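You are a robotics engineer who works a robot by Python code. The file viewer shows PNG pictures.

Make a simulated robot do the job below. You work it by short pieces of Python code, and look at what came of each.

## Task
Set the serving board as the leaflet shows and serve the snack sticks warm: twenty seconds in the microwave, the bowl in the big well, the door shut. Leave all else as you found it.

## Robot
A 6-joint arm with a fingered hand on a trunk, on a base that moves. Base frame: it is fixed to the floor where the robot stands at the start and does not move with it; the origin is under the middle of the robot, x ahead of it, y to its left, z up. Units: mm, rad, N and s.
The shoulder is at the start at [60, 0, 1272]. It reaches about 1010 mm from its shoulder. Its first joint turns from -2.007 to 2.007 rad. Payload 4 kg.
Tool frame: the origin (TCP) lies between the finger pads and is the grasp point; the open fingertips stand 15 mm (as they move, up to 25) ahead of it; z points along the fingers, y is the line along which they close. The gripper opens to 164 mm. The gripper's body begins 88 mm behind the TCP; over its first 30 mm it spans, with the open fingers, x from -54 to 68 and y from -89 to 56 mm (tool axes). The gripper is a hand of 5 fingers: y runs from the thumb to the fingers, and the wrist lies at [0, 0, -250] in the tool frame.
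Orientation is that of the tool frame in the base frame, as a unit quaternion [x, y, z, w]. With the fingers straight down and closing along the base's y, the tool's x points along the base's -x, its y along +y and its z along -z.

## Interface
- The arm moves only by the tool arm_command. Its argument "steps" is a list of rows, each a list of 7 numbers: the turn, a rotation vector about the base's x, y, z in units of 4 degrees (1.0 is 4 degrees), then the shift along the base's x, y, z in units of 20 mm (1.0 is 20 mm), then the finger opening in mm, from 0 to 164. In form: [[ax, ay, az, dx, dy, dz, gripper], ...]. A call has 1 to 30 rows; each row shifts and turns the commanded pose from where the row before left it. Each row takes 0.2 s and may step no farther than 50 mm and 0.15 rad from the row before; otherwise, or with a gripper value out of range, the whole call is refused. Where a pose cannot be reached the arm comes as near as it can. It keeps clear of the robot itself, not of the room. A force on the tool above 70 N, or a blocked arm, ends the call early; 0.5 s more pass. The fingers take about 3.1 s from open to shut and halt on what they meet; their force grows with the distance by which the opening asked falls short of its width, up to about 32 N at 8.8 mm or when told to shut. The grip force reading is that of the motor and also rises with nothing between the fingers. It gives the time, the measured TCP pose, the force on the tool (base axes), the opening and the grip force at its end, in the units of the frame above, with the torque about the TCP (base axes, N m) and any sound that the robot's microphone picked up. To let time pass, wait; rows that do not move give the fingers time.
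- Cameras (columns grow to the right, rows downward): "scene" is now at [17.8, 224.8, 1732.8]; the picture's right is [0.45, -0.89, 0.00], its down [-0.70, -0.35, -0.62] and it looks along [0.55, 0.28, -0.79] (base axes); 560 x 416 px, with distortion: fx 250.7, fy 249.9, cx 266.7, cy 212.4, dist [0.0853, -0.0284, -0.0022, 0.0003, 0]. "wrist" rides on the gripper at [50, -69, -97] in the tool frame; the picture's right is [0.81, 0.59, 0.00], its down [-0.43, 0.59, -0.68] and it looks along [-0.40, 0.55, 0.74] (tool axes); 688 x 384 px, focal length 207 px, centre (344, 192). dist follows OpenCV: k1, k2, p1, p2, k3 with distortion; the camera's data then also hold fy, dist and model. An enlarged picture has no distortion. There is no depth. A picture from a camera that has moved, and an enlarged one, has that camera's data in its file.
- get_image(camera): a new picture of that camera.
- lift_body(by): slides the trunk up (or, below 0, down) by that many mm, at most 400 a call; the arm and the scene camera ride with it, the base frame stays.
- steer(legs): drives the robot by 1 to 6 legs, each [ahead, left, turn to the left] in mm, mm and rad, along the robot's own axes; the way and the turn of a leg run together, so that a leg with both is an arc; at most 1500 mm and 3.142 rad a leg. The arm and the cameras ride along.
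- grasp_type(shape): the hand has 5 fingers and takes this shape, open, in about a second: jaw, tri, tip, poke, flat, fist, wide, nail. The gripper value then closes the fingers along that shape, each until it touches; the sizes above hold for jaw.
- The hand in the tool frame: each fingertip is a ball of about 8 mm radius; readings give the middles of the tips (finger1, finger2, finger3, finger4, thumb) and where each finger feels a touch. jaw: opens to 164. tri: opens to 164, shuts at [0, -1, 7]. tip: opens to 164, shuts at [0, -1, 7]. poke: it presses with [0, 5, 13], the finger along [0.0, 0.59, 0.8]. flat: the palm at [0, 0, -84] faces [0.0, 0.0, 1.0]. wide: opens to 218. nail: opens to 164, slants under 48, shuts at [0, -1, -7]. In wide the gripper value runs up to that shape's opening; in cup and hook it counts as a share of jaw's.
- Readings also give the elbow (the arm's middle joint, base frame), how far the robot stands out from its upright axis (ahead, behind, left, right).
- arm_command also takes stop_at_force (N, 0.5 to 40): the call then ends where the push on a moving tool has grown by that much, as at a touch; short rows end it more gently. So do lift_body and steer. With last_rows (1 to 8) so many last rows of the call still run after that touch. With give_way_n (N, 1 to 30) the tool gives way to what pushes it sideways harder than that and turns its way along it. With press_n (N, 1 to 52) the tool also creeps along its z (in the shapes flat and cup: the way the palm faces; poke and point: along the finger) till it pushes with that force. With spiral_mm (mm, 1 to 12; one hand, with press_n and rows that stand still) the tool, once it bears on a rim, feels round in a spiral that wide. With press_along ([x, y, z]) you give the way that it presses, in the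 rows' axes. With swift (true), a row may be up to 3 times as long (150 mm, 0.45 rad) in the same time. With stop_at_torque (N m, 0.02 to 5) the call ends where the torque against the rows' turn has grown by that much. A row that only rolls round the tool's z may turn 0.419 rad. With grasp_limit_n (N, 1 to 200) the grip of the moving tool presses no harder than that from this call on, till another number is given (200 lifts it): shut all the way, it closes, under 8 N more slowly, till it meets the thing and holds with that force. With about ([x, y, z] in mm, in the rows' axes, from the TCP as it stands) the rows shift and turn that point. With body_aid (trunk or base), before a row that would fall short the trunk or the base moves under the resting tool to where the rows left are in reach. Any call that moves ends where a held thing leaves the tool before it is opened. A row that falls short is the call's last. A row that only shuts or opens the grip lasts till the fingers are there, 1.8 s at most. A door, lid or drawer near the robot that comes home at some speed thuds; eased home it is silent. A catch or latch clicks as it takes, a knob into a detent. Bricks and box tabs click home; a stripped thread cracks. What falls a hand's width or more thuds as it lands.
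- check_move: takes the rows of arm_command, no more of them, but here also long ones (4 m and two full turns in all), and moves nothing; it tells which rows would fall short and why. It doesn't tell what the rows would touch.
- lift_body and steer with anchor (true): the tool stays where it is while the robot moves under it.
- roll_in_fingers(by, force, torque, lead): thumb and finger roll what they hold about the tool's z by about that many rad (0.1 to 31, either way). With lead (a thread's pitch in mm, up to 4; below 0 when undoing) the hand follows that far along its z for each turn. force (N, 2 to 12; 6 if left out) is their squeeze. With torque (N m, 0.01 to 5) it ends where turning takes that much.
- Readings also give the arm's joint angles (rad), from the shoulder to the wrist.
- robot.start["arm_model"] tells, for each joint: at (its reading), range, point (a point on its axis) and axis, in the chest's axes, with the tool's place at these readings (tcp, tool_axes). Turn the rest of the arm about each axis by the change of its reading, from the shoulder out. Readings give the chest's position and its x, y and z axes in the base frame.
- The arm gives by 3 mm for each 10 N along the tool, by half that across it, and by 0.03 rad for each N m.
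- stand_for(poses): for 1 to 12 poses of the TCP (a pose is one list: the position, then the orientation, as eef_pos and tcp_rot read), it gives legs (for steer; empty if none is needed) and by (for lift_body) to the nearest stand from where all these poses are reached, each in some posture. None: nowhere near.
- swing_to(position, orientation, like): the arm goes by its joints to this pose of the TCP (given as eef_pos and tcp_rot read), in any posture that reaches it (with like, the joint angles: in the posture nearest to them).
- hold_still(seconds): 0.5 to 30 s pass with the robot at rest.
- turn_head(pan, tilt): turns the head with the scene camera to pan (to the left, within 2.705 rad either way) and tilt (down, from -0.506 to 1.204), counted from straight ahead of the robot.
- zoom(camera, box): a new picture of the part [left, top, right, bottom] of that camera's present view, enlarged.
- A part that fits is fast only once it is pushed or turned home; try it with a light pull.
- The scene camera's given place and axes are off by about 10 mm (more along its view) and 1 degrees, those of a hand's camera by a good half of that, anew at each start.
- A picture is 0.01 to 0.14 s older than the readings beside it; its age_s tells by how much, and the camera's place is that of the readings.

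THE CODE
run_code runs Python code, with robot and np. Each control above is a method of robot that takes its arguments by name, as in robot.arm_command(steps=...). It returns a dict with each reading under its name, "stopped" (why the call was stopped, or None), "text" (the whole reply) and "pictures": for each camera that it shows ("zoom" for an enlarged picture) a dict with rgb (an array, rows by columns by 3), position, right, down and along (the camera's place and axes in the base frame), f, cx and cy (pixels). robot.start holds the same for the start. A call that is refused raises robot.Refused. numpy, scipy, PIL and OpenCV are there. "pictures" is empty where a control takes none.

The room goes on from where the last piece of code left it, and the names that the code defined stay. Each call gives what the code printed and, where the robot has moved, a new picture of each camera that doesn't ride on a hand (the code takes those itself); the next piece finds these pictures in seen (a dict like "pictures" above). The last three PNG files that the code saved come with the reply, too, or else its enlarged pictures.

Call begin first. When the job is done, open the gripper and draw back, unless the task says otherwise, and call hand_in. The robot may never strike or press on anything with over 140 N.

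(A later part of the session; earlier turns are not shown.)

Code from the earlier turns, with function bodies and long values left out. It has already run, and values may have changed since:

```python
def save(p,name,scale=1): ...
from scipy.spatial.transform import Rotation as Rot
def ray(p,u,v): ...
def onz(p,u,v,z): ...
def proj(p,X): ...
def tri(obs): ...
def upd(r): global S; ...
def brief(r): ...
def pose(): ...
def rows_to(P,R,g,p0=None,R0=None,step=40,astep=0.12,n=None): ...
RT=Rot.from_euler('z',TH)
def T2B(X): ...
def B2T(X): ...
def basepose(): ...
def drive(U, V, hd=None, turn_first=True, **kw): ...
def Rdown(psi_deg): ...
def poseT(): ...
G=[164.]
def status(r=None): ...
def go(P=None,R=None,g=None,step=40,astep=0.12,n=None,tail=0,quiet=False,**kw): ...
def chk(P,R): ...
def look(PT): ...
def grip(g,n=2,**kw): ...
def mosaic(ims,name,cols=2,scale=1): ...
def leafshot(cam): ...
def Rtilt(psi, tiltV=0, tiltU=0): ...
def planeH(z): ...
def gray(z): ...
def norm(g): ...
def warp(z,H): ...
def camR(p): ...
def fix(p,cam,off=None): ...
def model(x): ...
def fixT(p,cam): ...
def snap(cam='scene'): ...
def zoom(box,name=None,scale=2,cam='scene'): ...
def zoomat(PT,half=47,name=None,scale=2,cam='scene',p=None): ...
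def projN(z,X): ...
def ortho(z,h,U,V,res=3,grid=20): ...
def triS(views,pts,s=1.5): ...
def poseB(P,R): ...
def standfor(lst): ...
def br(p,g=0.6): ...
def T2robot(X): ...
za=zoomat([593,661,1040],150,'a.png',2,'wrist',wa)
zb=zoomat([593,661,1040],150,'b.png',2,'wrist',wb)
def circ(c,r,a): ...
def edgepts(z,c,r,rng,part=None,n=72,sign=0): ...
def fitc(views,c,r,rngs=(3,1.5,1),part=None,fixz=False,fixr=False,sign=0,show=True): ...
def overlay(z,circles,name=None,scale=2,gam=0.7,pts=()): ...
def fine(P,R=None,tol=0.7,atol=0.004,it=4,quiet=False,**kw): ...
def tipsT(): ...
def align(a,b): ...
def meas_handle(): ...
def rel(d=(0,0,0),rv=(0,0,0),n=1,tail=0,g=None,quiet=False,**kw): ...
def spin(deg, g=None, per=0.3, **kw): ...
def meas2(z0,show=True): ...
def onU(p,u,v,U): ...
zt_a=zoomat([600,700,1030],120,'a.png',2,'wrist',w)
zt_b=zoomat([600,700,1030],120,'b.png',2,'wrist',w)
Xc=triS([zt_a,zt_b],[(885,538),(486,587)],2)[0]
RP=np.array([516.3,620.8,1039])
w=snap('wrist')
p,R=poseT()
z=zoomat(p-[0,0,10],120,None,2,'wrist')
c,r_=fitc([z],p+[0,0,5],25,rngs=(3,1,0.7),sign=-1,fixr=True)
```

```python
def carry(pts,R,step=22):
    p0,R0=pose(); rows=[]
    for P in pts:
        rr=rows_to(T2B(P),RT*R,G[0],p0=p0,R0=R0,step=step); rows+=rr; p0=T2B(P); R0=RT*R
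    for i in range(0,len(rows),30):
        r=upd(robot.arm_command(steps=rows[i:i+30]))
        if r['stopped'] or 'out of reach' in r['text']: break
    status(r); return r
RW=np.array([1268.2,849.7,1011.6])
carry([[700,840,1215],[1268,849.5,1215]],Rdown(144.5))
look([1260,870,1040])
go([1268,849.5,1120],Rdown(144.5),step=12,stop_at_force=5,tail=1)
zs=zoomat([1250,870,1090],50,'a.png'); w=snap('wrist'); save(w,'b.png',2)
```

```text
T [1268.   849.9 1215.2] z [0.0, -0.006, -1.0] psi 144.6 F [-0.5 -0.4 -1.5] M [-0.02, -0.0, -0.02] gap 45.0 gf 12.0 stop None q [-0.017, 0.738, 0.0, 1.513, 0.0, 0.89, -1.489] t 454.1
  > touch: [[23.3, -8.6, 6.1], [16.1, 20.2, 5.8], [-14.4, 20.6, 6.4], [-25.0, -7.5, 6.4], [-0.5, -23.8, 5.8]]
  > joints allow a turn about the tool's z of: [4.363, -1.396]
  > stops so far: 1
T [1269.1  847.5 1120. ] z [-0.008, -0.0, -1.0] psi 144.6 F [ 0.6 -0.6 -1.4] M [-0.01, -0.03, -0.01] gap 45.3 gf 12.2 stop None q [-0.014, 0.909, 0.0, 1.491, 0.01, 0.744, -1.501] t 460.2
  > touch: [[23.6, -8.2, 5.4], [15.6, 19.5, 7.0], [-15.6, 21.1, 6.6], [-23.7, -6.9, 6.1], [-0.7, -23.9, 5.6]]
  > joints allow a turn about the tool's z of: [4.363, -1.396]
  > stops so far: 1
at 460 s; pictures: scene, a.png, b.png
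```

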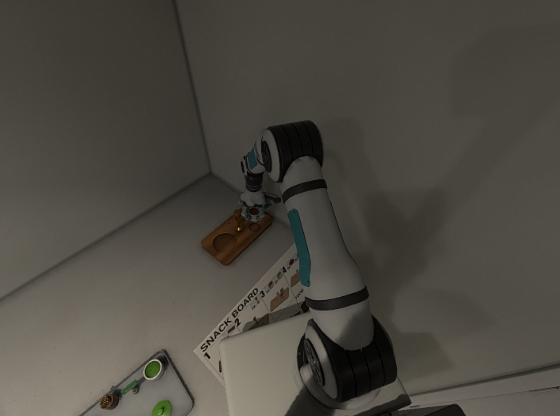

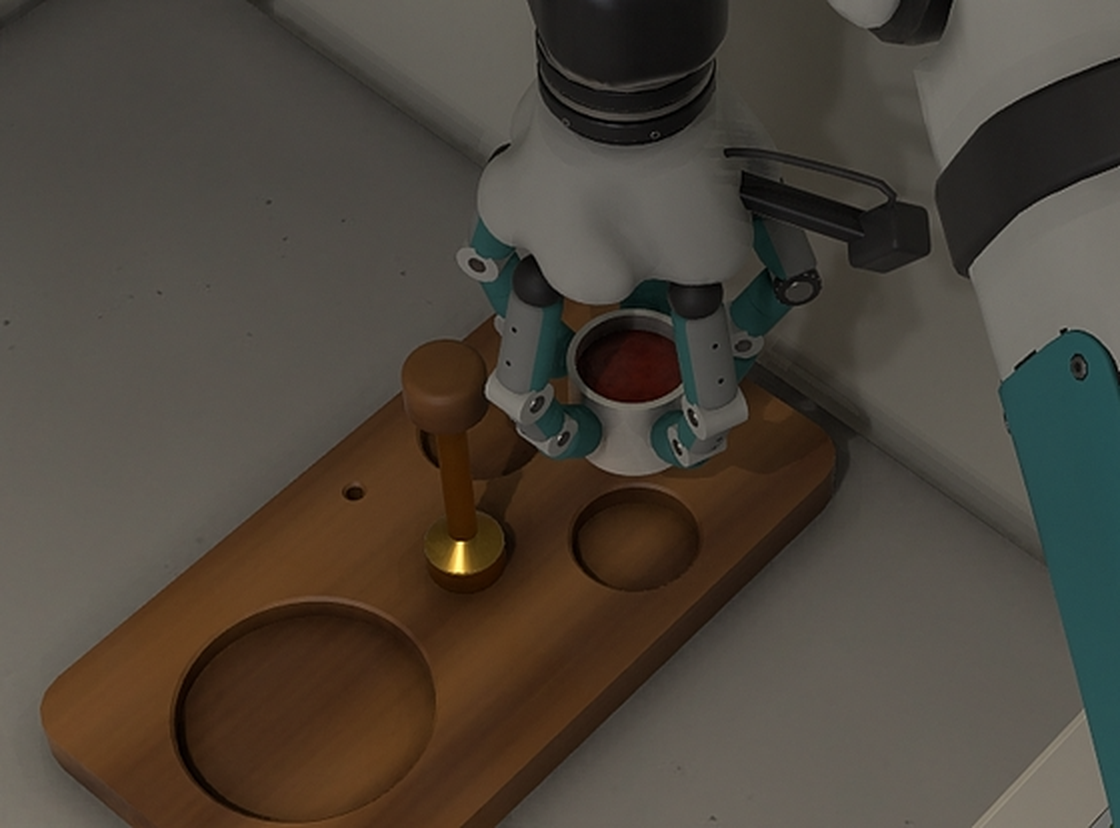

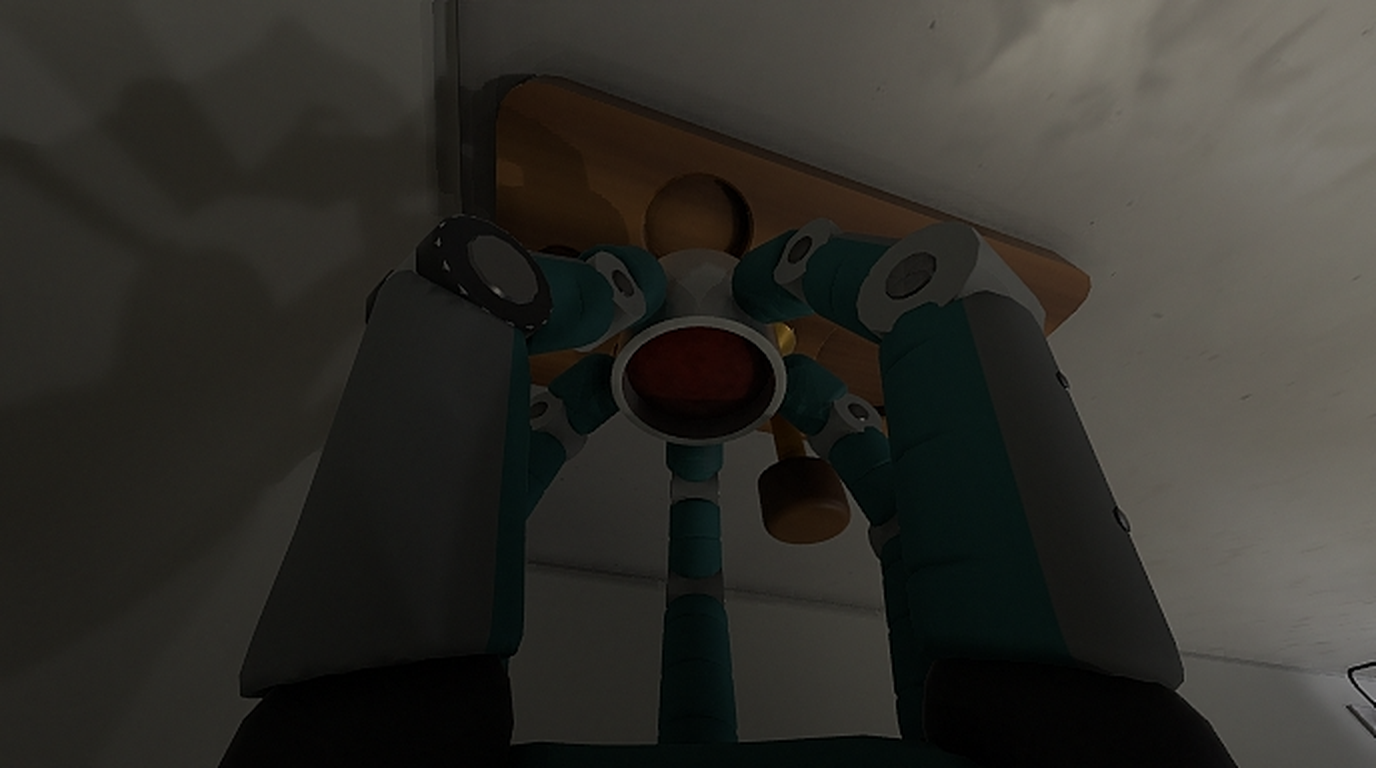

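```python
p,R=poseT()
zs=zoomat(p+[0,0,70],47)
pts_=[p+R.apply([56*np.sin(a),56*np.cos(a),-95]) for a in np.radians(np.arange(0,360,36))]
overlay(zs,[(p+[0,0,95],56),(p+[0,0,95],45)],'a.png',3,pts=pts_);
```

```text
at 460 s; pictures: a.png
```

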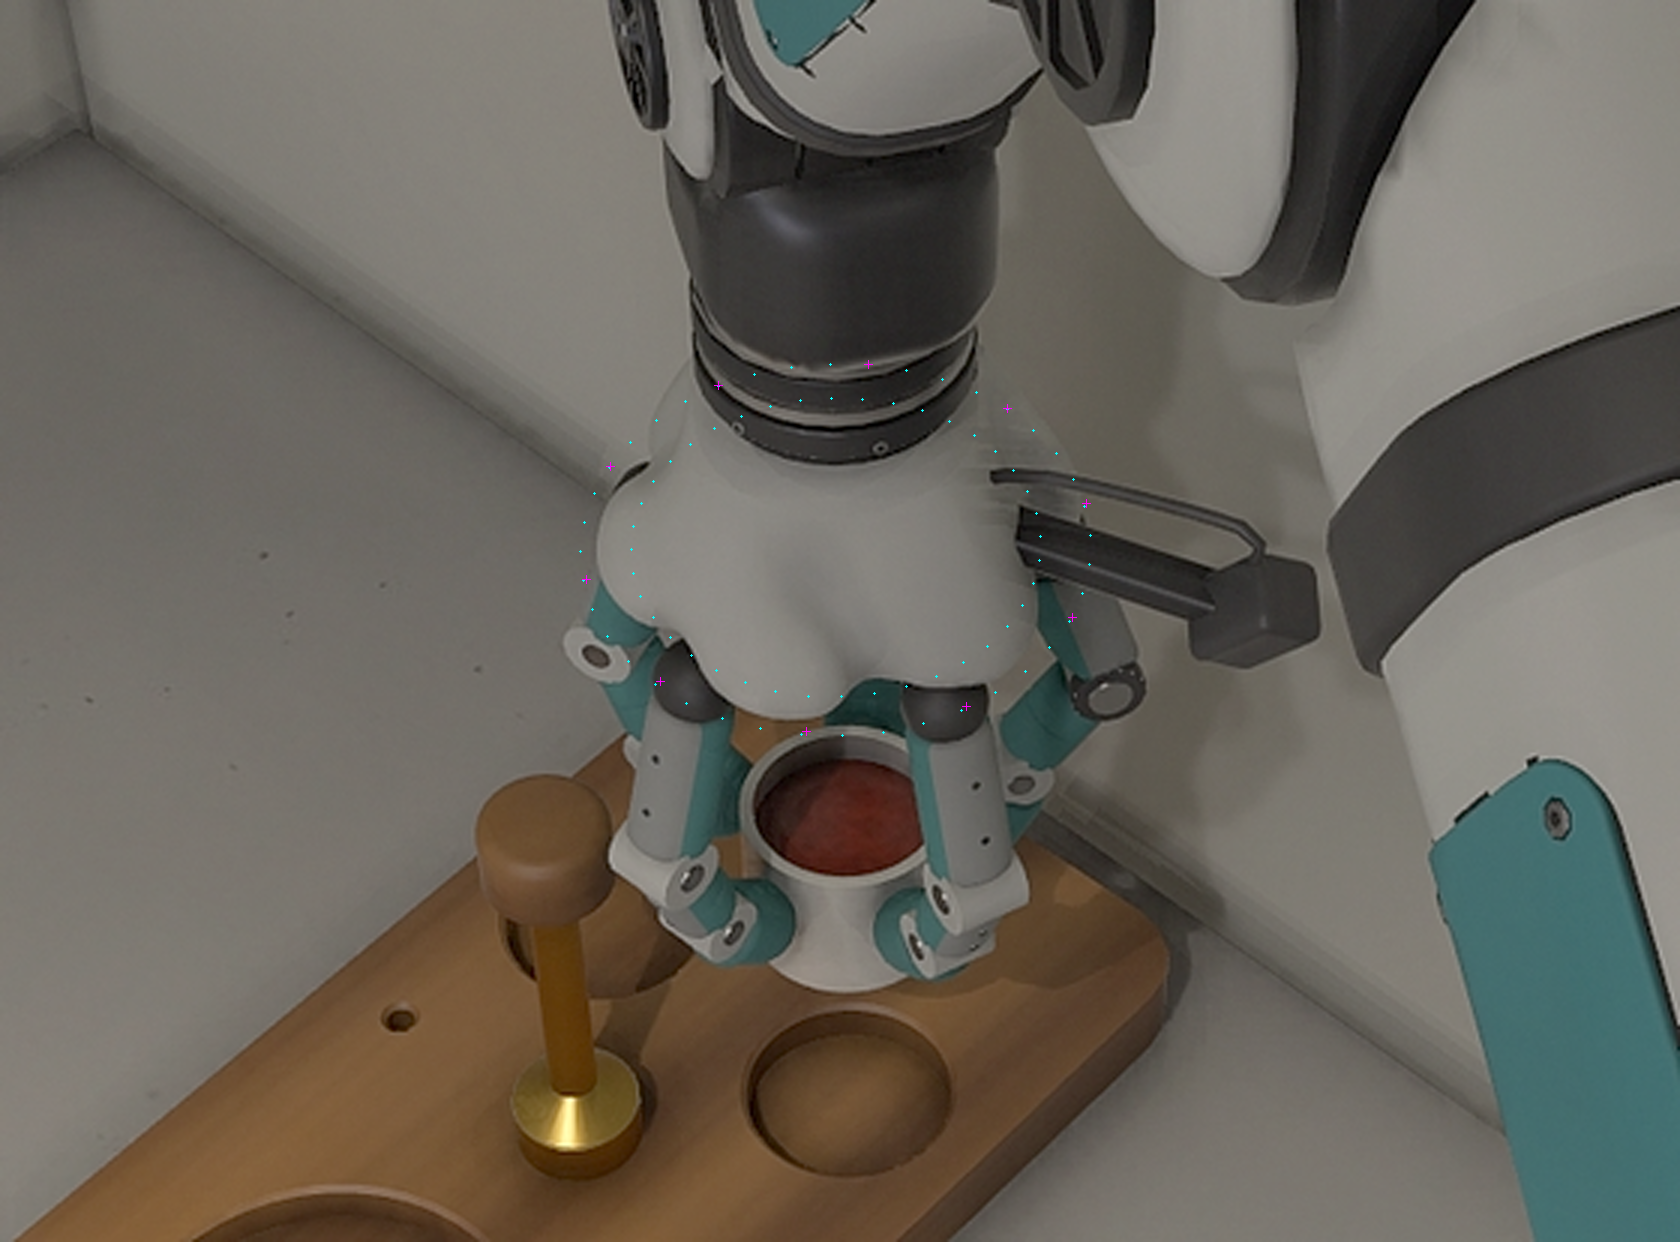

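```python
def lean(psi,deg,toward):
    # fingers lean toward the azimuth 'toward' (the wrist leans away from it)
    a=np.radians(toward); axis=np.array([np.sin(a),-np.cos(a),0])
    return Rot.from_rotvec(axis*np.radians(deg))*Rdown(psi)
Rp=lean(144.5,4,144.5); print(Rp.as_matrix()[:,2]*100)
bot_t=np.array([-0.7,0.3,34.5])
Pt=RW+[0,0,8]-Rp.apply(bot_t)
go(Pt+[0,0,40],Rp,step=12,stop_at_force=4); go(Pt,Rp,step=8,stop_at_force=4,tail=1)
def meas_pot(well,top_t=np.array([-0.7,0.3,-5.7]),r=25,h=40):
    p,R=poseT()
    zw=zoomat(p-[0,0,10],130,None,2,'wrist'); zs=zoomat(well+[-15,0,50],47)
    top=p+R.apply(top_t); bot=p+R.apply(top_t+[0,0,h])
    cw,rw=fitc([zw,zs],[1122.6,886.5,1011.8],50.6,rngs=(1.5,1,0.7),fixz=True)
    print('bottom centre by tool pose',bot,'well',well)
    cir=[(top,r),(bot,r),(well,r+1.2)]
    mosaic([overlay(zw,cir,gam=0.55),overlay(zs,cir)],'a.png',1)
    return zw,zs
zw,zs=meas_pot(RW)
```

```text
[ -5.7   4.1 -99.8]
T [1269.   848.7 1094.3] z [-0.051, 0.045, -0.998] psi 144.5 F [-0.5  0.4 -1. ] M [-0.01, 0.01, 0.03] gap 45.3 gf 11.5 stop None q [0.01, 0.958, 0.0, 1.478, 0.108, 0.695, -1.6] t 461.8
  > touch: [[23.5, -8.0, 6.2], [14.7, 19.7, 6.0], [-15.3, 21.1, 6.1], [-24.7, -6.8, 6.4], [-0.4, -24.3, 5.5]]
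  > joints allow a turn about the tool's z of: [4.538, -1.396]
  > stops so far: 1
T [1271.   847.3 1055.6] z [-0.061, 0.038, -0.997] psi 144.6 F [-0.4  0.2 -1.5] M [-0.02, 0.05, 0.01] gap 45.3 gf 12.2 stop None q [0.016, 1.044, 0.0, 1.431, 0.115, 0.667, -1.613] t 463.8
  > touch: [[23.5, -8.4, 5.9], [16.1, 20.4, 7.3], [-13.8, 20.6, 6.5], [-22.5, -6.7, 5.6], [0.4, -24.0, 6.5]]
  > joints allow a turn about the tool's z of: [4.538, -1.396]
  > stops so far: 1
c [1121.7  886.5 1011.8] d 101.2 inl 87 / 89
bottom centre by tool pose [1269.1  849.4 1021.4] well [1268.2  849.7 1011.6]
at 464 s; pictures: scene, a.png
```

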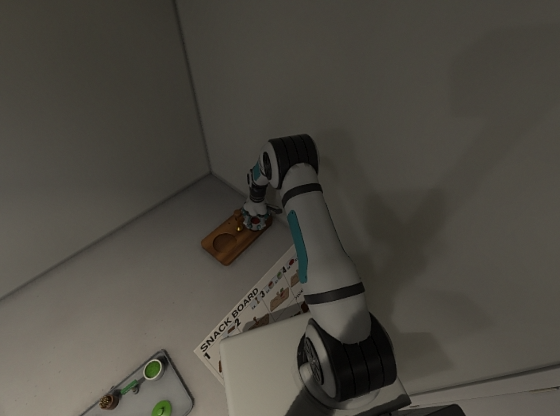

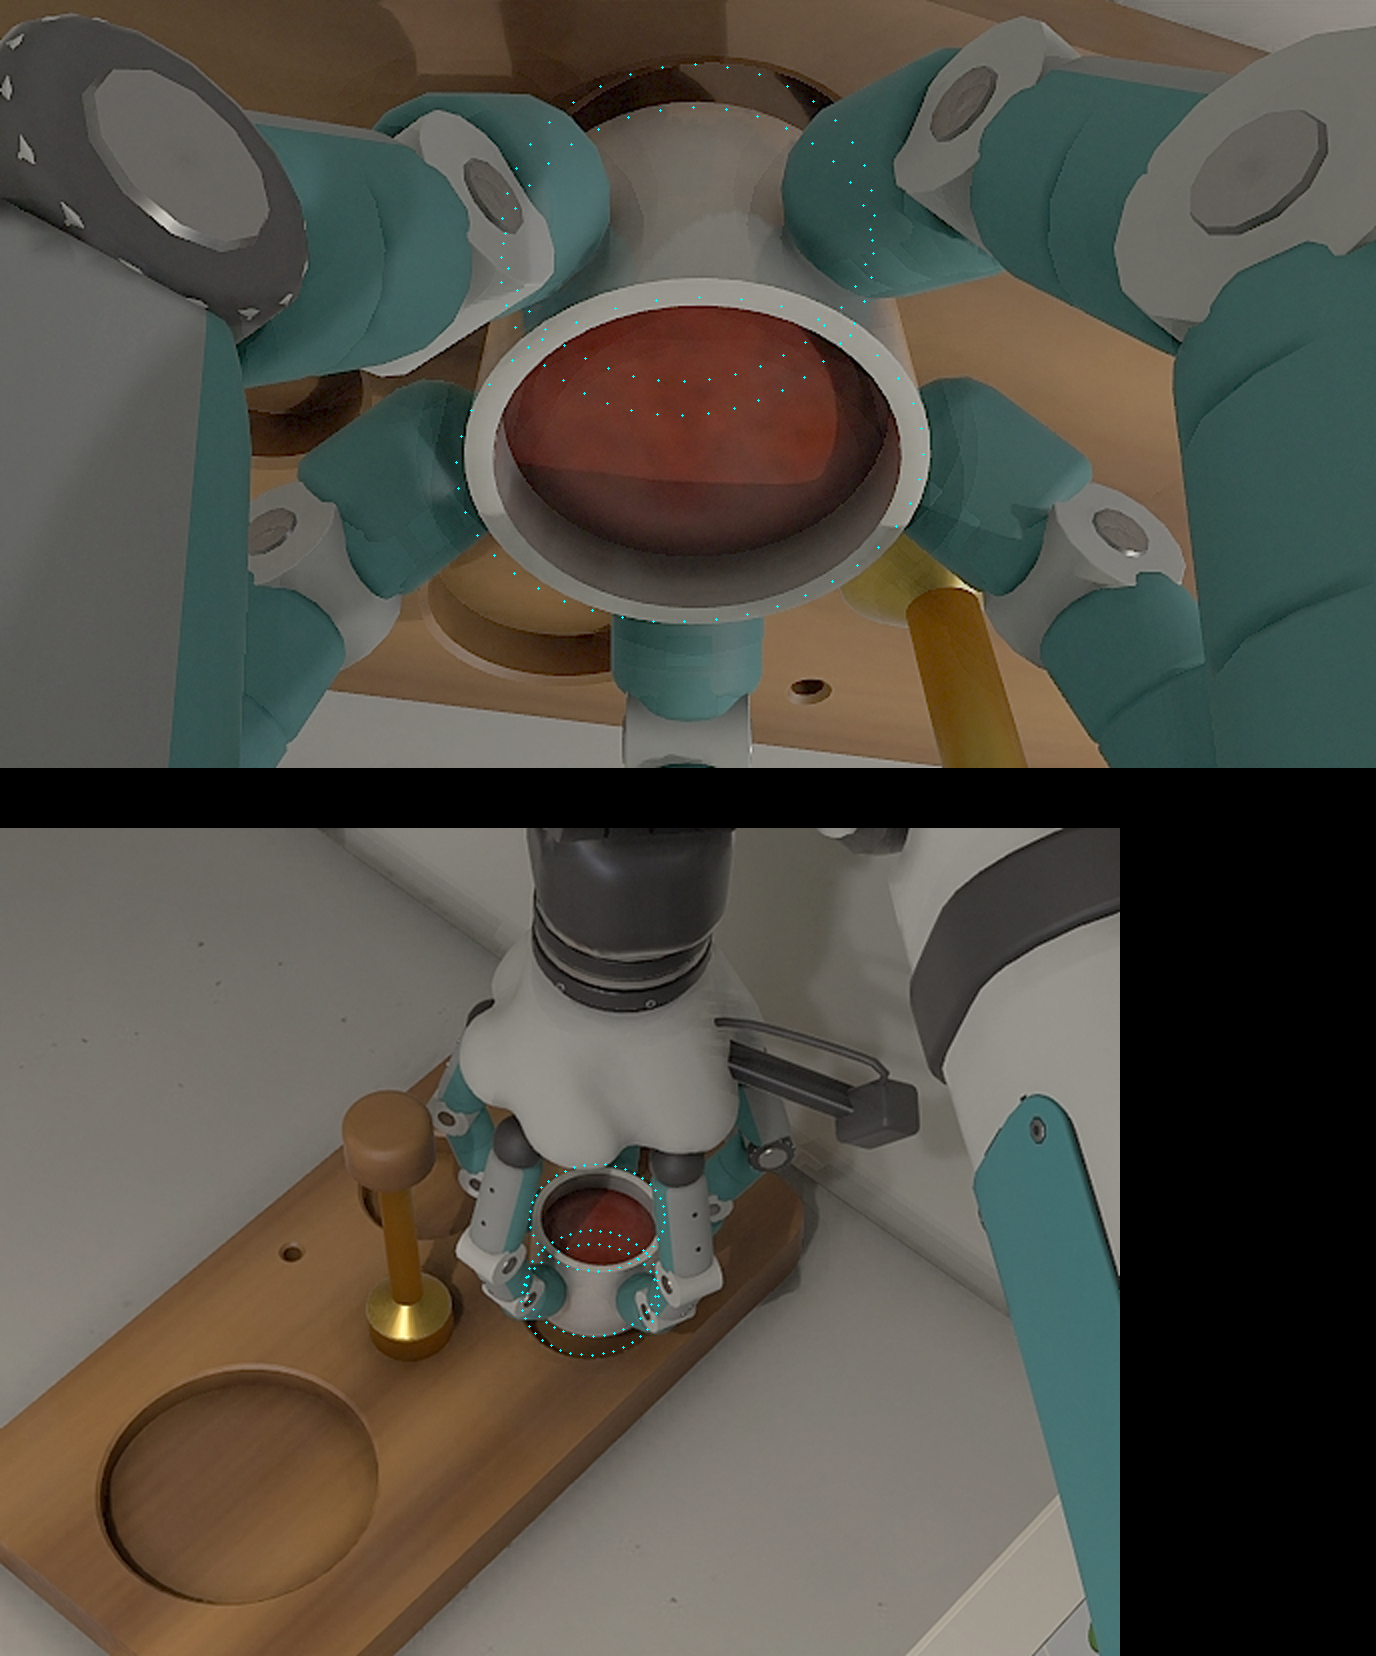

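```python
rel([-1.3,0.5,-4],n=2,quiet=True)
r=rel([0,0,-20],n=14,stop_at_force=5)
zw,zs=meas_pot(RW)
```

```text
T [1269.2  849.  1039.5] z [-0.058, 0.038, -0.998] psi 144.6 F [-0.3  0.2  1.3] M [-0.0, -0.06, 0.02] gap 45.8 gf 11.7 stop stopped in row 12: the force on the tool changed by as much as was asked; the commanded pose now lies on the row's line, as far along as the tool got q [0.012, 1.08, 0.0, 1.412, 0.115, 0.649, -1.609] t 467.3
  > touch: [[23.6, -7.8, 5.7], [15.7, 19.6, 5.3], [-14.6, 21.2, 5.9], [-22.9, -7.4, 5.7], [-0.8, -24.9, 6.4]]
  > joints allow a turn about the tool's z of: [4.538, -1.396]
  > stops so far: 1
  > stopped in row 12: the force on the tool changed by as much as was asked; the commanded pose now lies on the row's line, as far along as the tool got
c [1121.9  886.4 1011.8] d 101.3 inl 81 / 83
bottom centre by tool pose [1267.3  851.  1005.3] well [1268.2  849.7 1011.6]
at 467 s; pictures: scene, a.png
```

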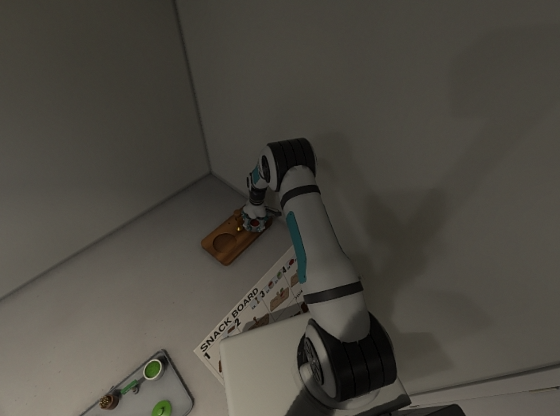

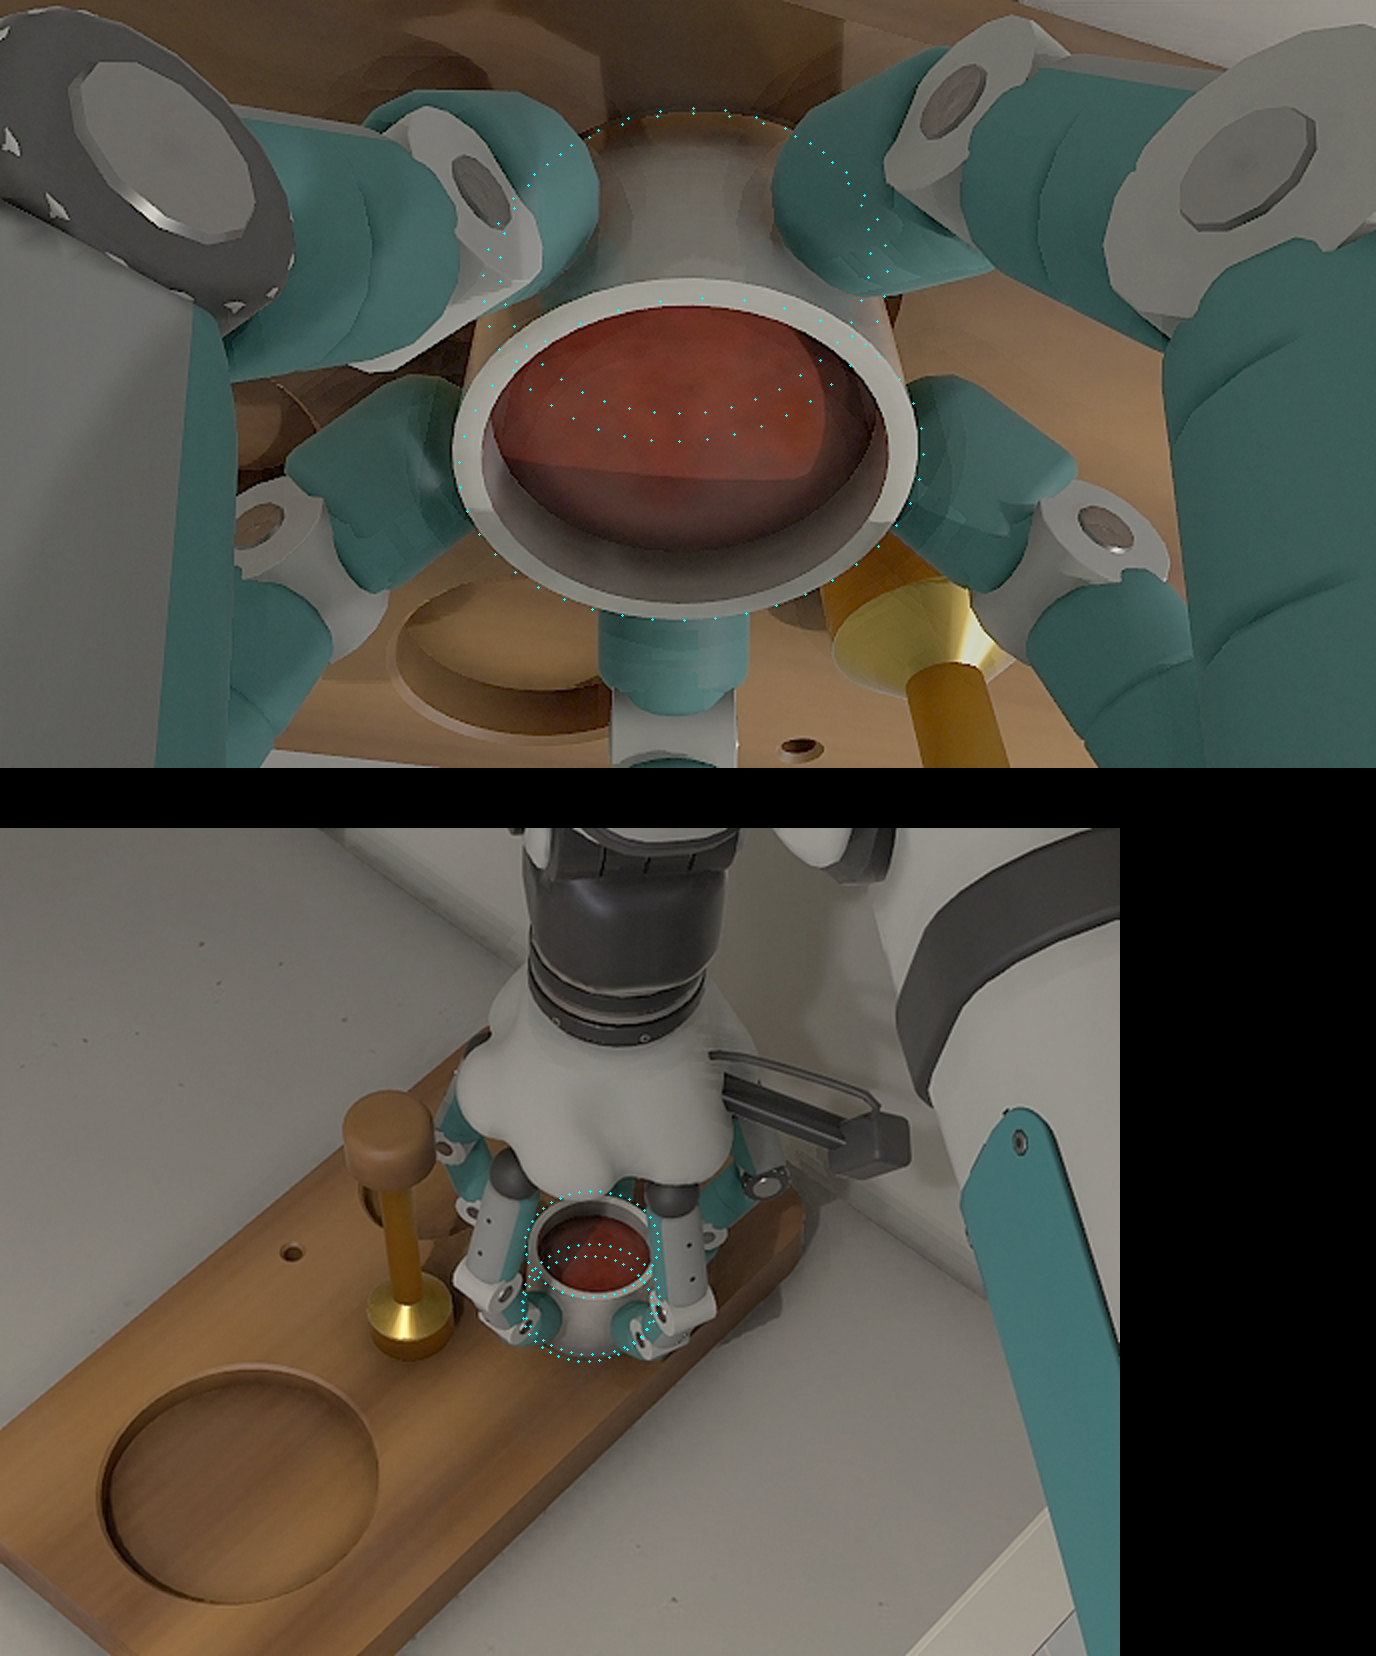

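```python
grip(54,2); grip(64,2); status()
rel([0,0,40],n=4,stop_at_force=5,quiet=True); rel([0,0,130],n=6,quiet=True)
go([1240,860,1210],Rdown(149),g=100,tail=1)
zw=zoomat([1268,850,1040],100,None,2,'wrist'); zs=zoomat([1250,870,1050],47)
REDP=fitc([zw,zs],[1268.2,849.7,1041],25,rngs=(2.5,1,0.7),sign=-1,fixr=True)
mosaic([overlay(zw,[REDP],gam=0.55),overlay(zs,[REDP])],'a.png',1)
```

```text
T [1269.   849.1 1039.6] z [-0.058, 0.038, -0.998] psi 144.5 F [-0.5  0.5 -0.3] M [-0.01, 0.0, 0.03] gap 64.0 gf 0.0 stop None q [0.012, 1.079, 0.0, 1.414, 0.117, 0.649, -1.613] t 469.6
  > mean force: [-0.06, 0.3, -0.04]
  > joints allow a turn about the tool's z of: [4.538, -1.396]
  > stops so far: 1
T [1240.3  859.  1208.7] z [0.003, 0.0, -1.0] psi 149.0 F [ 0.1  1.  -0.1] M [0.04, -0.01, -0.02] gap 95.0 gf 0.0 stop None q [-0.066, 0.738, 0.0, 1.534, -0.002, 0.867, -1.515] t 474.1
  > joints allow a turn about the tool's z of: [4.538, -1.396]
  > stops so far: 1
c [1268.8  849.6 1042.1] d 50.0 inl 107 / 122
at 474 s; pictures: scene, a.png
```

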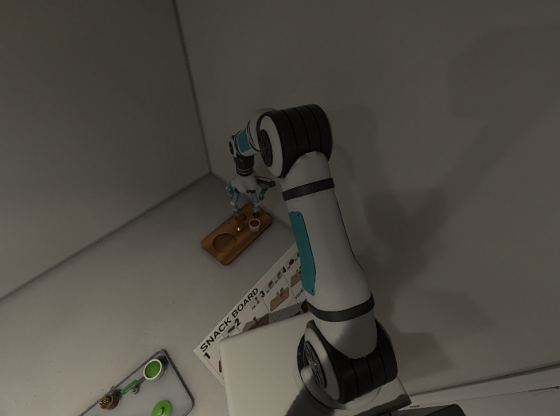

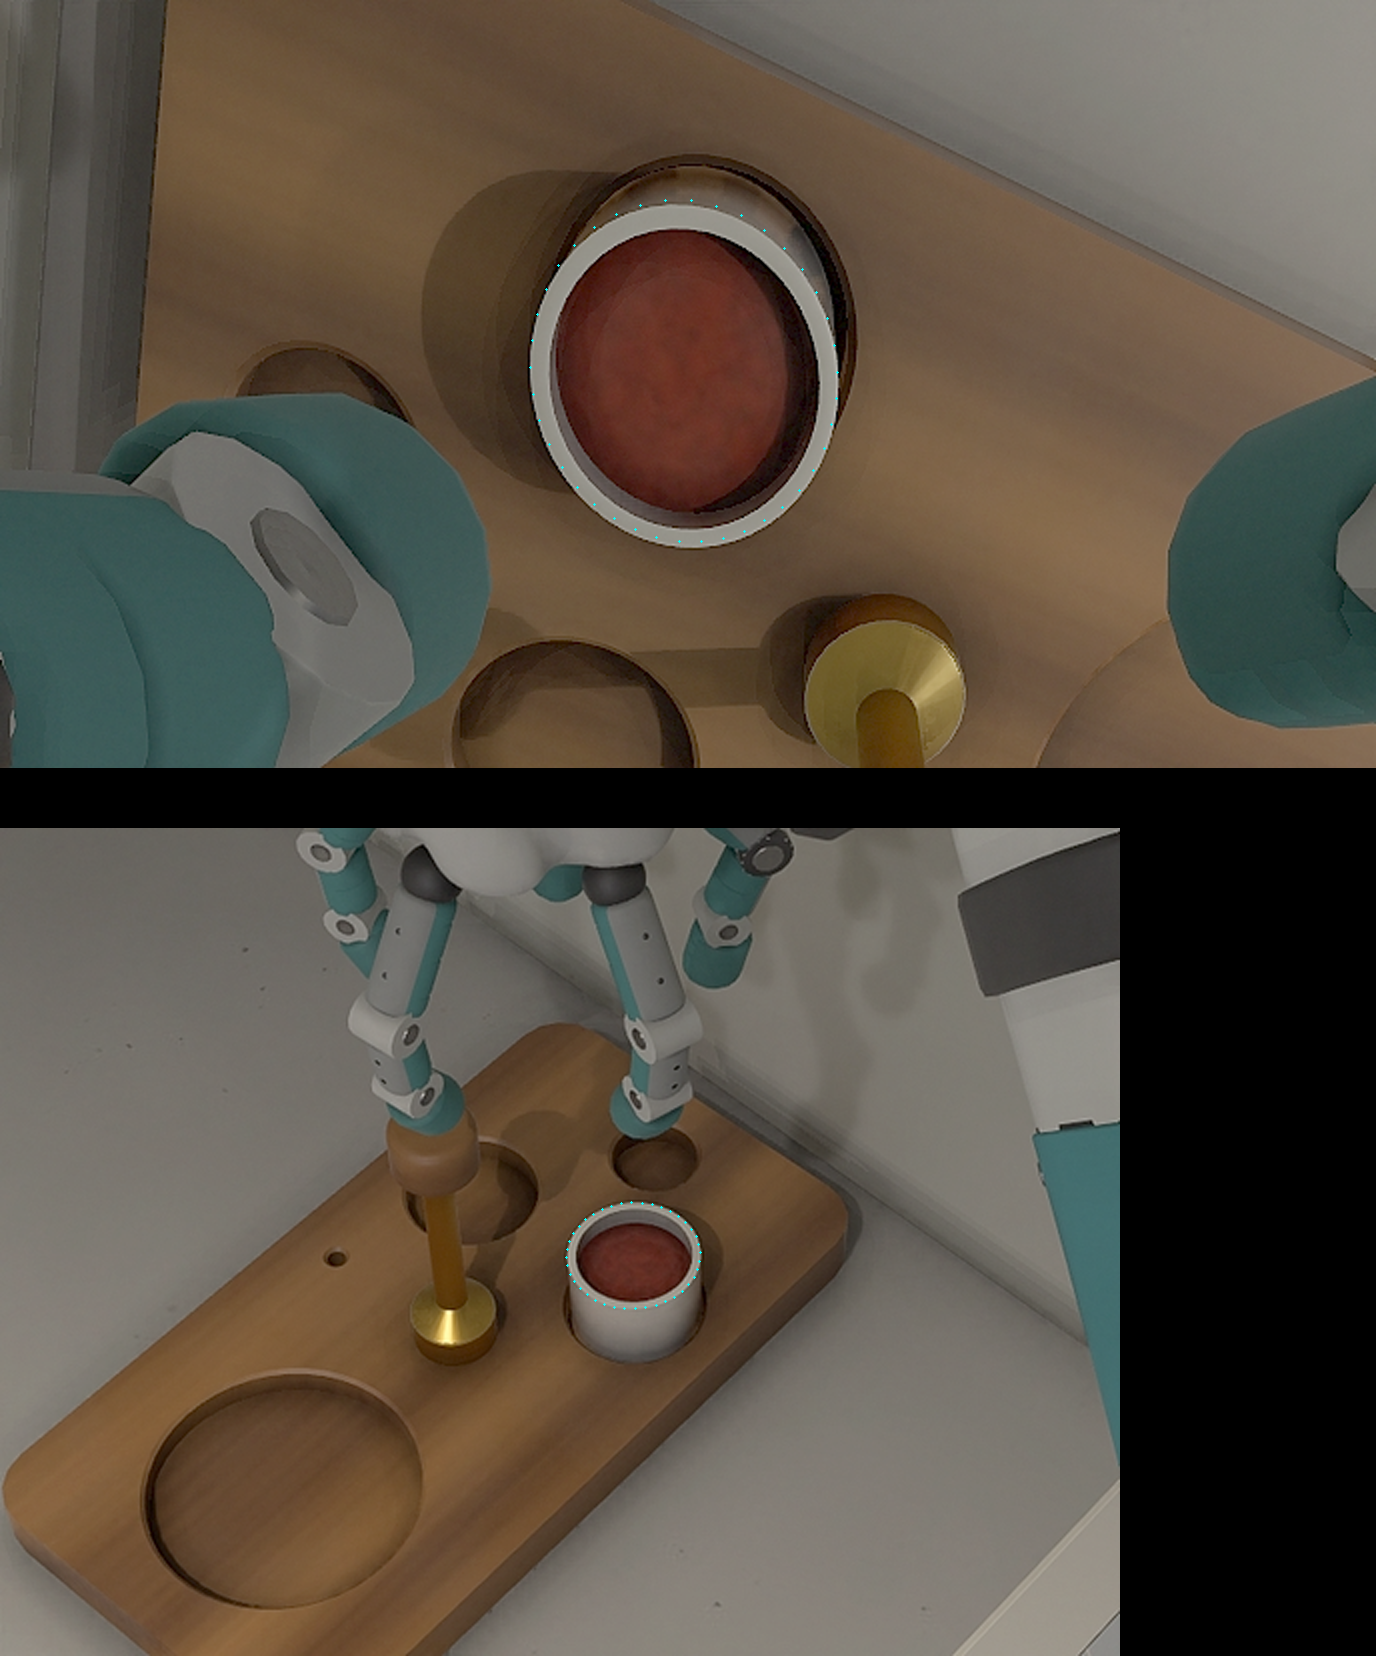

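```python
GPc=np.array([675,700.7,1035.])
Rg=lean(110,4,182)
carry([[760,860,1210]],Rdown(120),step=40)
go([675,700.7,1150],Rg,g=68); 
go([675.4,700.7,1095],Rg,step=15); fine([675.4,700.7,1095],Rg,it=2)
look([675,700,1030])
w=snap('wrist'); z=zoomat(GPc,130,None,2,'wrist',w)
c,r_=fitc([z],GPc,25,rngs=(2,1,0.7),sign=-1,fixr=True)
overlay(z,[(c,r_)],'a.png',gam=0.55,pts=list(tipsT())); print(tipsT())
```

```text
T [ 761.3  858.9 1212.5] z [-0.004, 0.007, -1.0] psi 120.0 F [ 0.2  0.3 -0.2] M [0.0, 0.0, -0.03] gap 99.5 gf 0.1 stop None q [-0.908, 0.648, 0.0, 1.686, 0.003, 0.799, -0.171] t 477.3
  > joints allow a turn about the tool's z of: [3.142, -2.793]
  > stops so far: 1
T [ 671.7  699.7 1147.8] z [-0.073, -0.007, -0.997] psi 109.8 F [ 0.4 -0.1  0.3] M [-0.06, 0.03, 0.01] gap 67.4 gf 0.1 stop None q [-1.173, 0.574, 0.0, 2.051, 0.134, 0.482, 0.154] t 478.9
  > joints allow a turn about the tool's z of: [2.793, -3.142]
  > stops so far: 1
T [ 678.   701.2 1095.4] z [-0.064, -0.003, -0.998] psi 109.8 F [0.7 0.2 0.1] M [-0.01, 0.01, 0.01] gap 67.8 gf 0.0 stop None q [-1.164, 0.703, 0.0, 2.023, 0.148, 0.382, 0.127] t 480.3
  > joints allow a turn about the tool's z of: [2.793, -3.142]
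  > stops so far: 1
T [ 675.6  701.5 1095.8] z [-0.071, -0.004, -0.998] psi 109.7 F [ 0.5 -0.8 -0.1] M [0.01, -0.0, -0.03] gap 67.8 gf 0.1 stop None q [-1.168, 0.705, 0.0, 2.019, 0.164, 0.382, 0.117] t 482.0
  > joints allow a turn about the tool's z of: [2.793, -3.142]
  > stops so far: 1
c [ 674.7  699.5 1036.6] d 50.0 inl 59 / 59
[[ 642.5  675.7 1090.9]
 [ 640.5  725.3 1091.7]
 [ 686.9  742.1 1087.7]
 [ 717.2  703.  1086.8]
 [ 689.5  662.3 1088. ]]
at 484 s; pictures: scene, a.png
```

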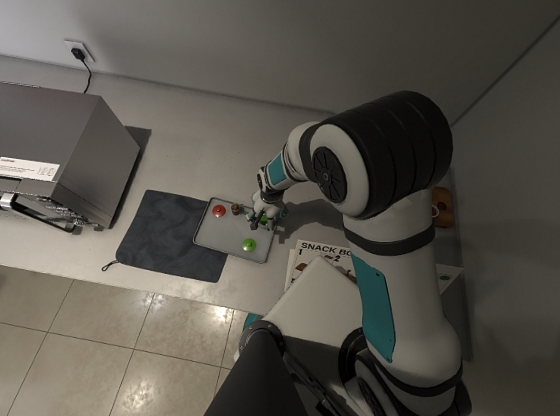

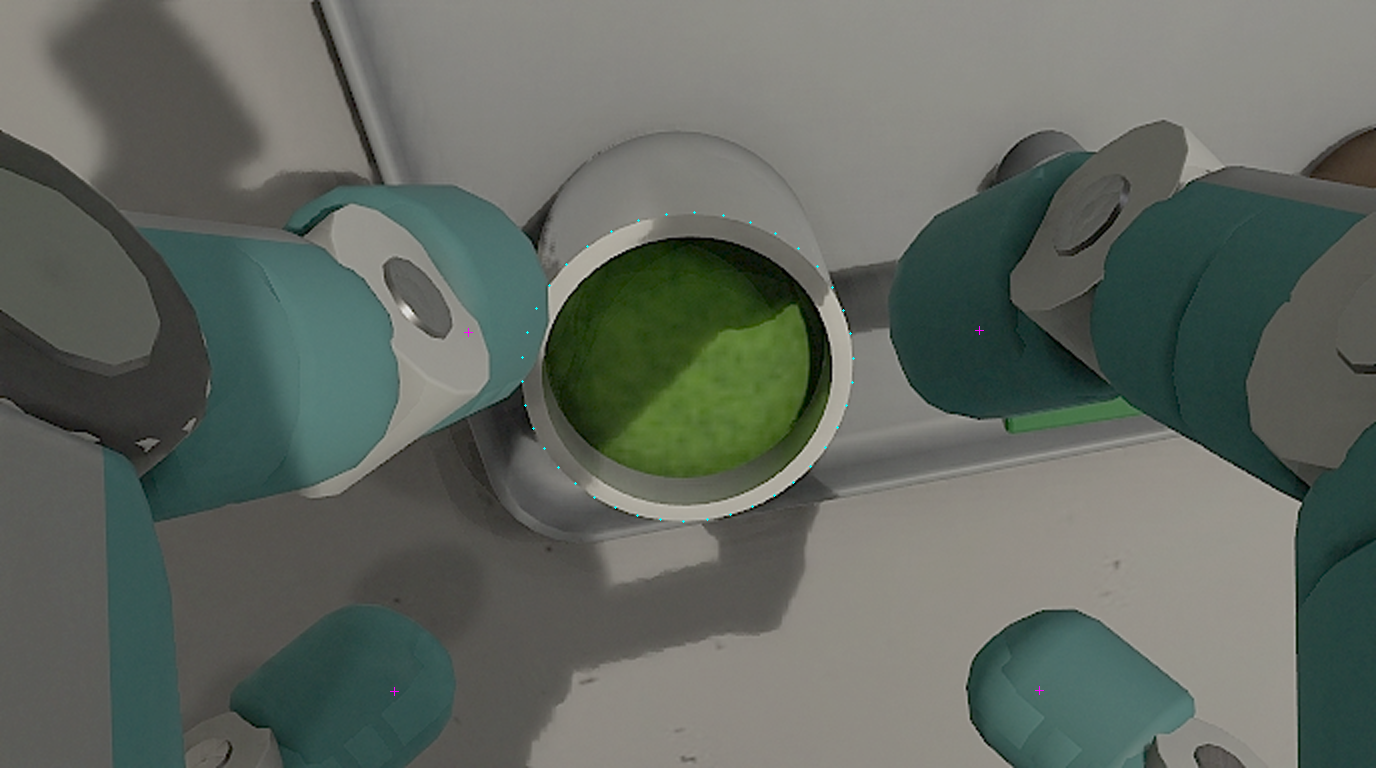

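```python
r=rel([-0.3,-1.0,-63.5],n=8,stop_at_force=4)
if not r['stopped']:
    grip(56,1); grip(0,3,grasp_limit_n=12); status()
    rel([0,0,60],n=7,quiet=True); rel([0,0,110],n=7,tail=2)
    p,R=poseT()
    z=zoomat(p-[0,0,10],120,None,2,'wrist')
    c,r_=fitc([z],p+[0,0,4],25,rngs=(3,1,0.7),sign=-1,fixr=True); gtop_t=R.inv().apply(c-p); gbot_t=R.inv().apply(c-[0,0,40]-p); print(gtop_t,gbot_t)
    overlay(z,[(c,r_),(c-[0,0,40],25)],'a.png',gam=0.55,pts=list(tipsT()));
```

```text
T [ 674.3  701.  1033.6] z [-0.071, -0.002, -0.997] psi 109.7 F [0.8 0.2 0. ] M [0.02, -0.01, 0.0] gap 67.8 gf 0.1 stop None q [-1.169, 0.867, 0.0, 1.957, 0.218, 0.284, 0.061] t 486.6
  > joints allow a turn about the tool's z of: [2.967, -2.967]
  > stops so far: 1
T [ 673.7  700.8 1031.8] z [-0.071, -0.004, -0.998] psi 109.7 F [-0.2 -0.  -0.1] M [0.0, 0.01, 0.01] gap 47.0 gf 11.8 stop None q [-1.169, 0.869, 0.0, 1.955, 0.22, 0.283, 0.061] t 489.0
  > mean force: [-0.06, 0.16, 0.28]
  > touch: [[23.7, -6.0, 5.5], [13.4, 21.1, 6.5], [-15.0, 20.3, 6.6], [-22.9, -7.8, 6.1], [0.6, -24.7, 6.4]]
  > joints allow a turn about the tool's z of: [2.967, -2.967]
  > stops so far: 1
T [ 674.8  700.6 1201.9] z [-0.071, -0.002, -0.997] psi 109.7 F [ 0.7 -0.4 -1.8] M [-0.02, -0.01, -0.03] gap 46.4 gf 11.9 stop None q [-1.169, 0.45, 0.0, 2.063, 0.11, 0.59, 0.18] t 492.8
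  > mean force: [0.16, 0.05, -0.88]
  > touch: [[23.8, -7.0, 6.5], [14.0, 21.5, 5.5], [-15.0, 20.0, 6.0], [-22.7, -7.9, 6.1], [1.1, -25.3, 6.8]]
  > joints allow a turn about the tool's z of: [2.793, -3.142]
  > stops so far: 1
c [ 675.2  701.  1207.5] d 50.0 inl 65 / 66
[-0.1  0.4 -5.6] [-2.8 -0.5 34.3]
at 493 s; pictures: scene, a.png
```

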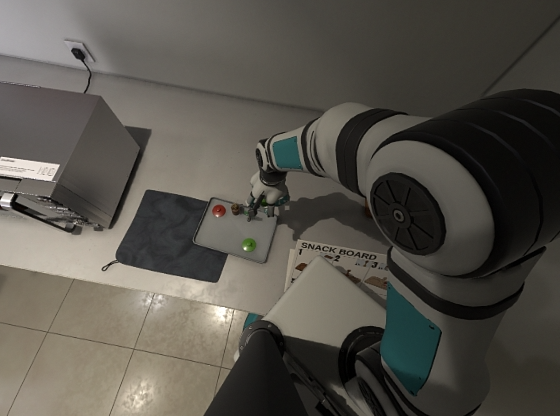

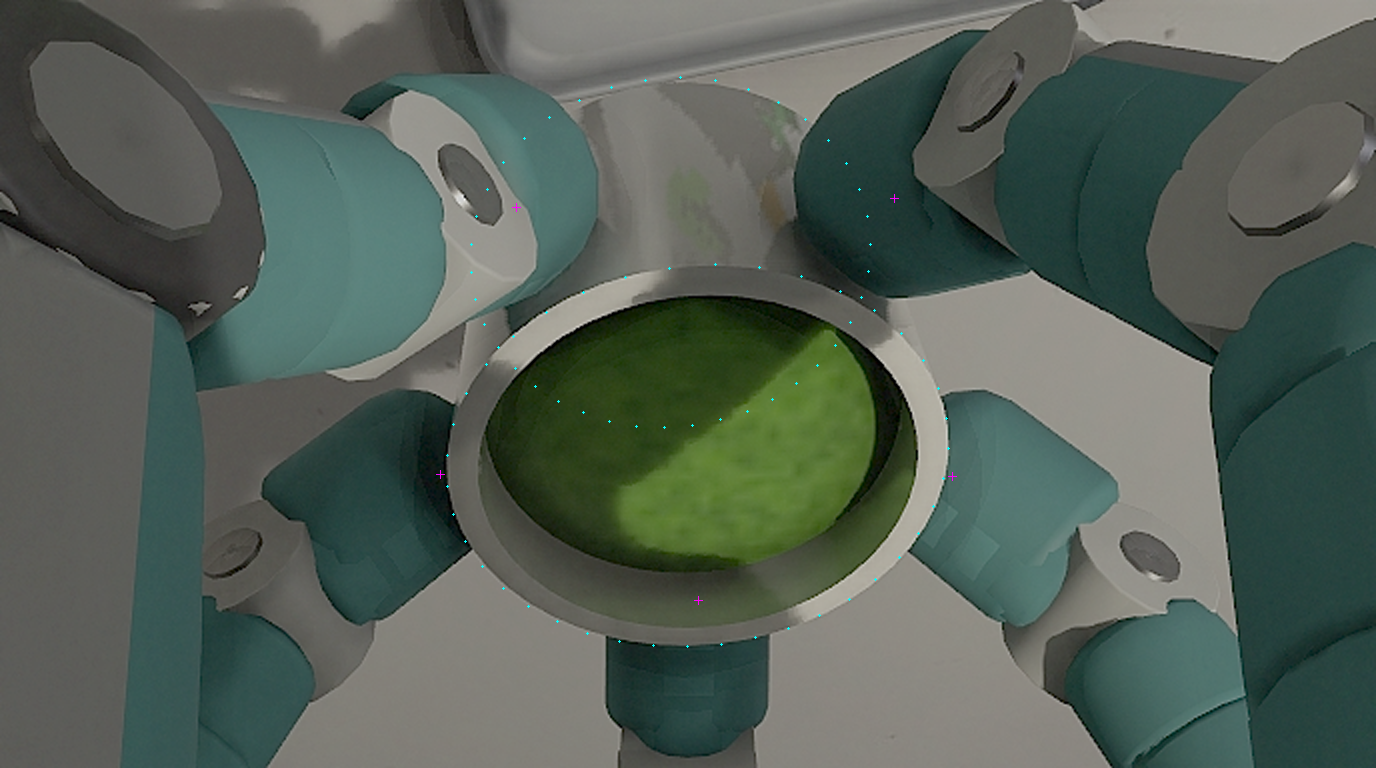

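```python
GW=np.array([1264.6,935.9,1011.6])
Rg2=lean(149,4,221)
Pt=GW+[0,0,8]-Rg2.apply(gbot_t)
carry([[760,860,1215],[Pt[0],Pt[1],1215]],Rg2)
look([1260,890,1040])
go(Pt+[0,0,30],Rg2,step=14,stop_at_force=4); go(Pt,Rg2,step=8,stop_at_force=4,tail=1)
def meas_pot(well,top_t,bot_t,r=25):
    p,R=poseT()
    zw=zoomat(p-[0,0,10],130,None,2,'wrist'); zs=zoomat(well+[-15,0,50],47)
    top=p+R.apply(top_t); bot=p+R.apply(bot_t)
    print('bottom centre by tool pose',bot,'well',well)
    cir=[(top,r),(bot,r),(well,r+1.2)]
    mosaic([overlay(zw,cir,gam=0.55),overlay(zs,cir)],'a.png',1)
    return bot
bot=meas_pot(GW,gtop_t,gbot_t)
```

```text
T [1263.6  934.7 1216.5] z [-0.057, -0.048, -0.997] psi 149.2 F [-0.3  1.  -0.7] M [0.0, 0.01, -0.01] gap 45.9 gf 12.6 stop None q [-0.077, 0.995, 0.0, 1.045, 0.031, 1.168, -1.524] t 500.6
  > touch: [[23.8, -6.7, 5.7], [14.0, 21.1, 5.5], [-14.3, 21.8, 6.1], [-24.1, -6.8, 7.2], [1.2, -23.6, 6.2]]
  > joints allow a turn about the tool's z of: [4.538, -1.396]
  > stops so far: 1
T [1264.2  934.8 1084.8] z [-0.05, -0.046, -0.998] psi 148.7 F [ 0.3  0.3 -0.7] M [-0.03, 0.0, -0.01] gap 45.9 gf 12.1 stop None q [-0.077, 1.215, 0.0, 0.988, 0.03, 1.0, -1.517] t 508.5
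  > touch: [[23.7, -7.0, 6.1], [14.0, 20.5, 6.7], [-14.8, 20.7, 5.9], [-24.2, -7.2, 7.3], [0.9, -23.6, 6.5]]
  > joints allow a turn about the tool's z of: [4.538, -1.396]
  > stops so far: 1
T [1263.2  936.5 1053.1] z [-0.056, -0.041, -0.998] psi 149.1 F [-0.4 -0.5 -0.7] M [0.0, 0.01, 0.06] gap 45.9 gf 12.1 stop None q [-0.077, 1.283, 0.0, 0.939, 0.038, 0.981, -1.532] t 510.3
  > touch: [[24.0, -5.7, 5.5], [13.9, 21.2, 6.0], [-15.3, 21.0, 6.2], [-23.6, -7.3, 7.5], [1.5, -24.6, 6.3]]
  > joints allow a turn about the tool's z of: [4.538, -1.396]
  > stops so far: 1
bottom centre by tool pose [1263.1  937.3 1018.7] well [1264.6  935.9 1011.6]
at 510 s; pictures: scene, a.png
```

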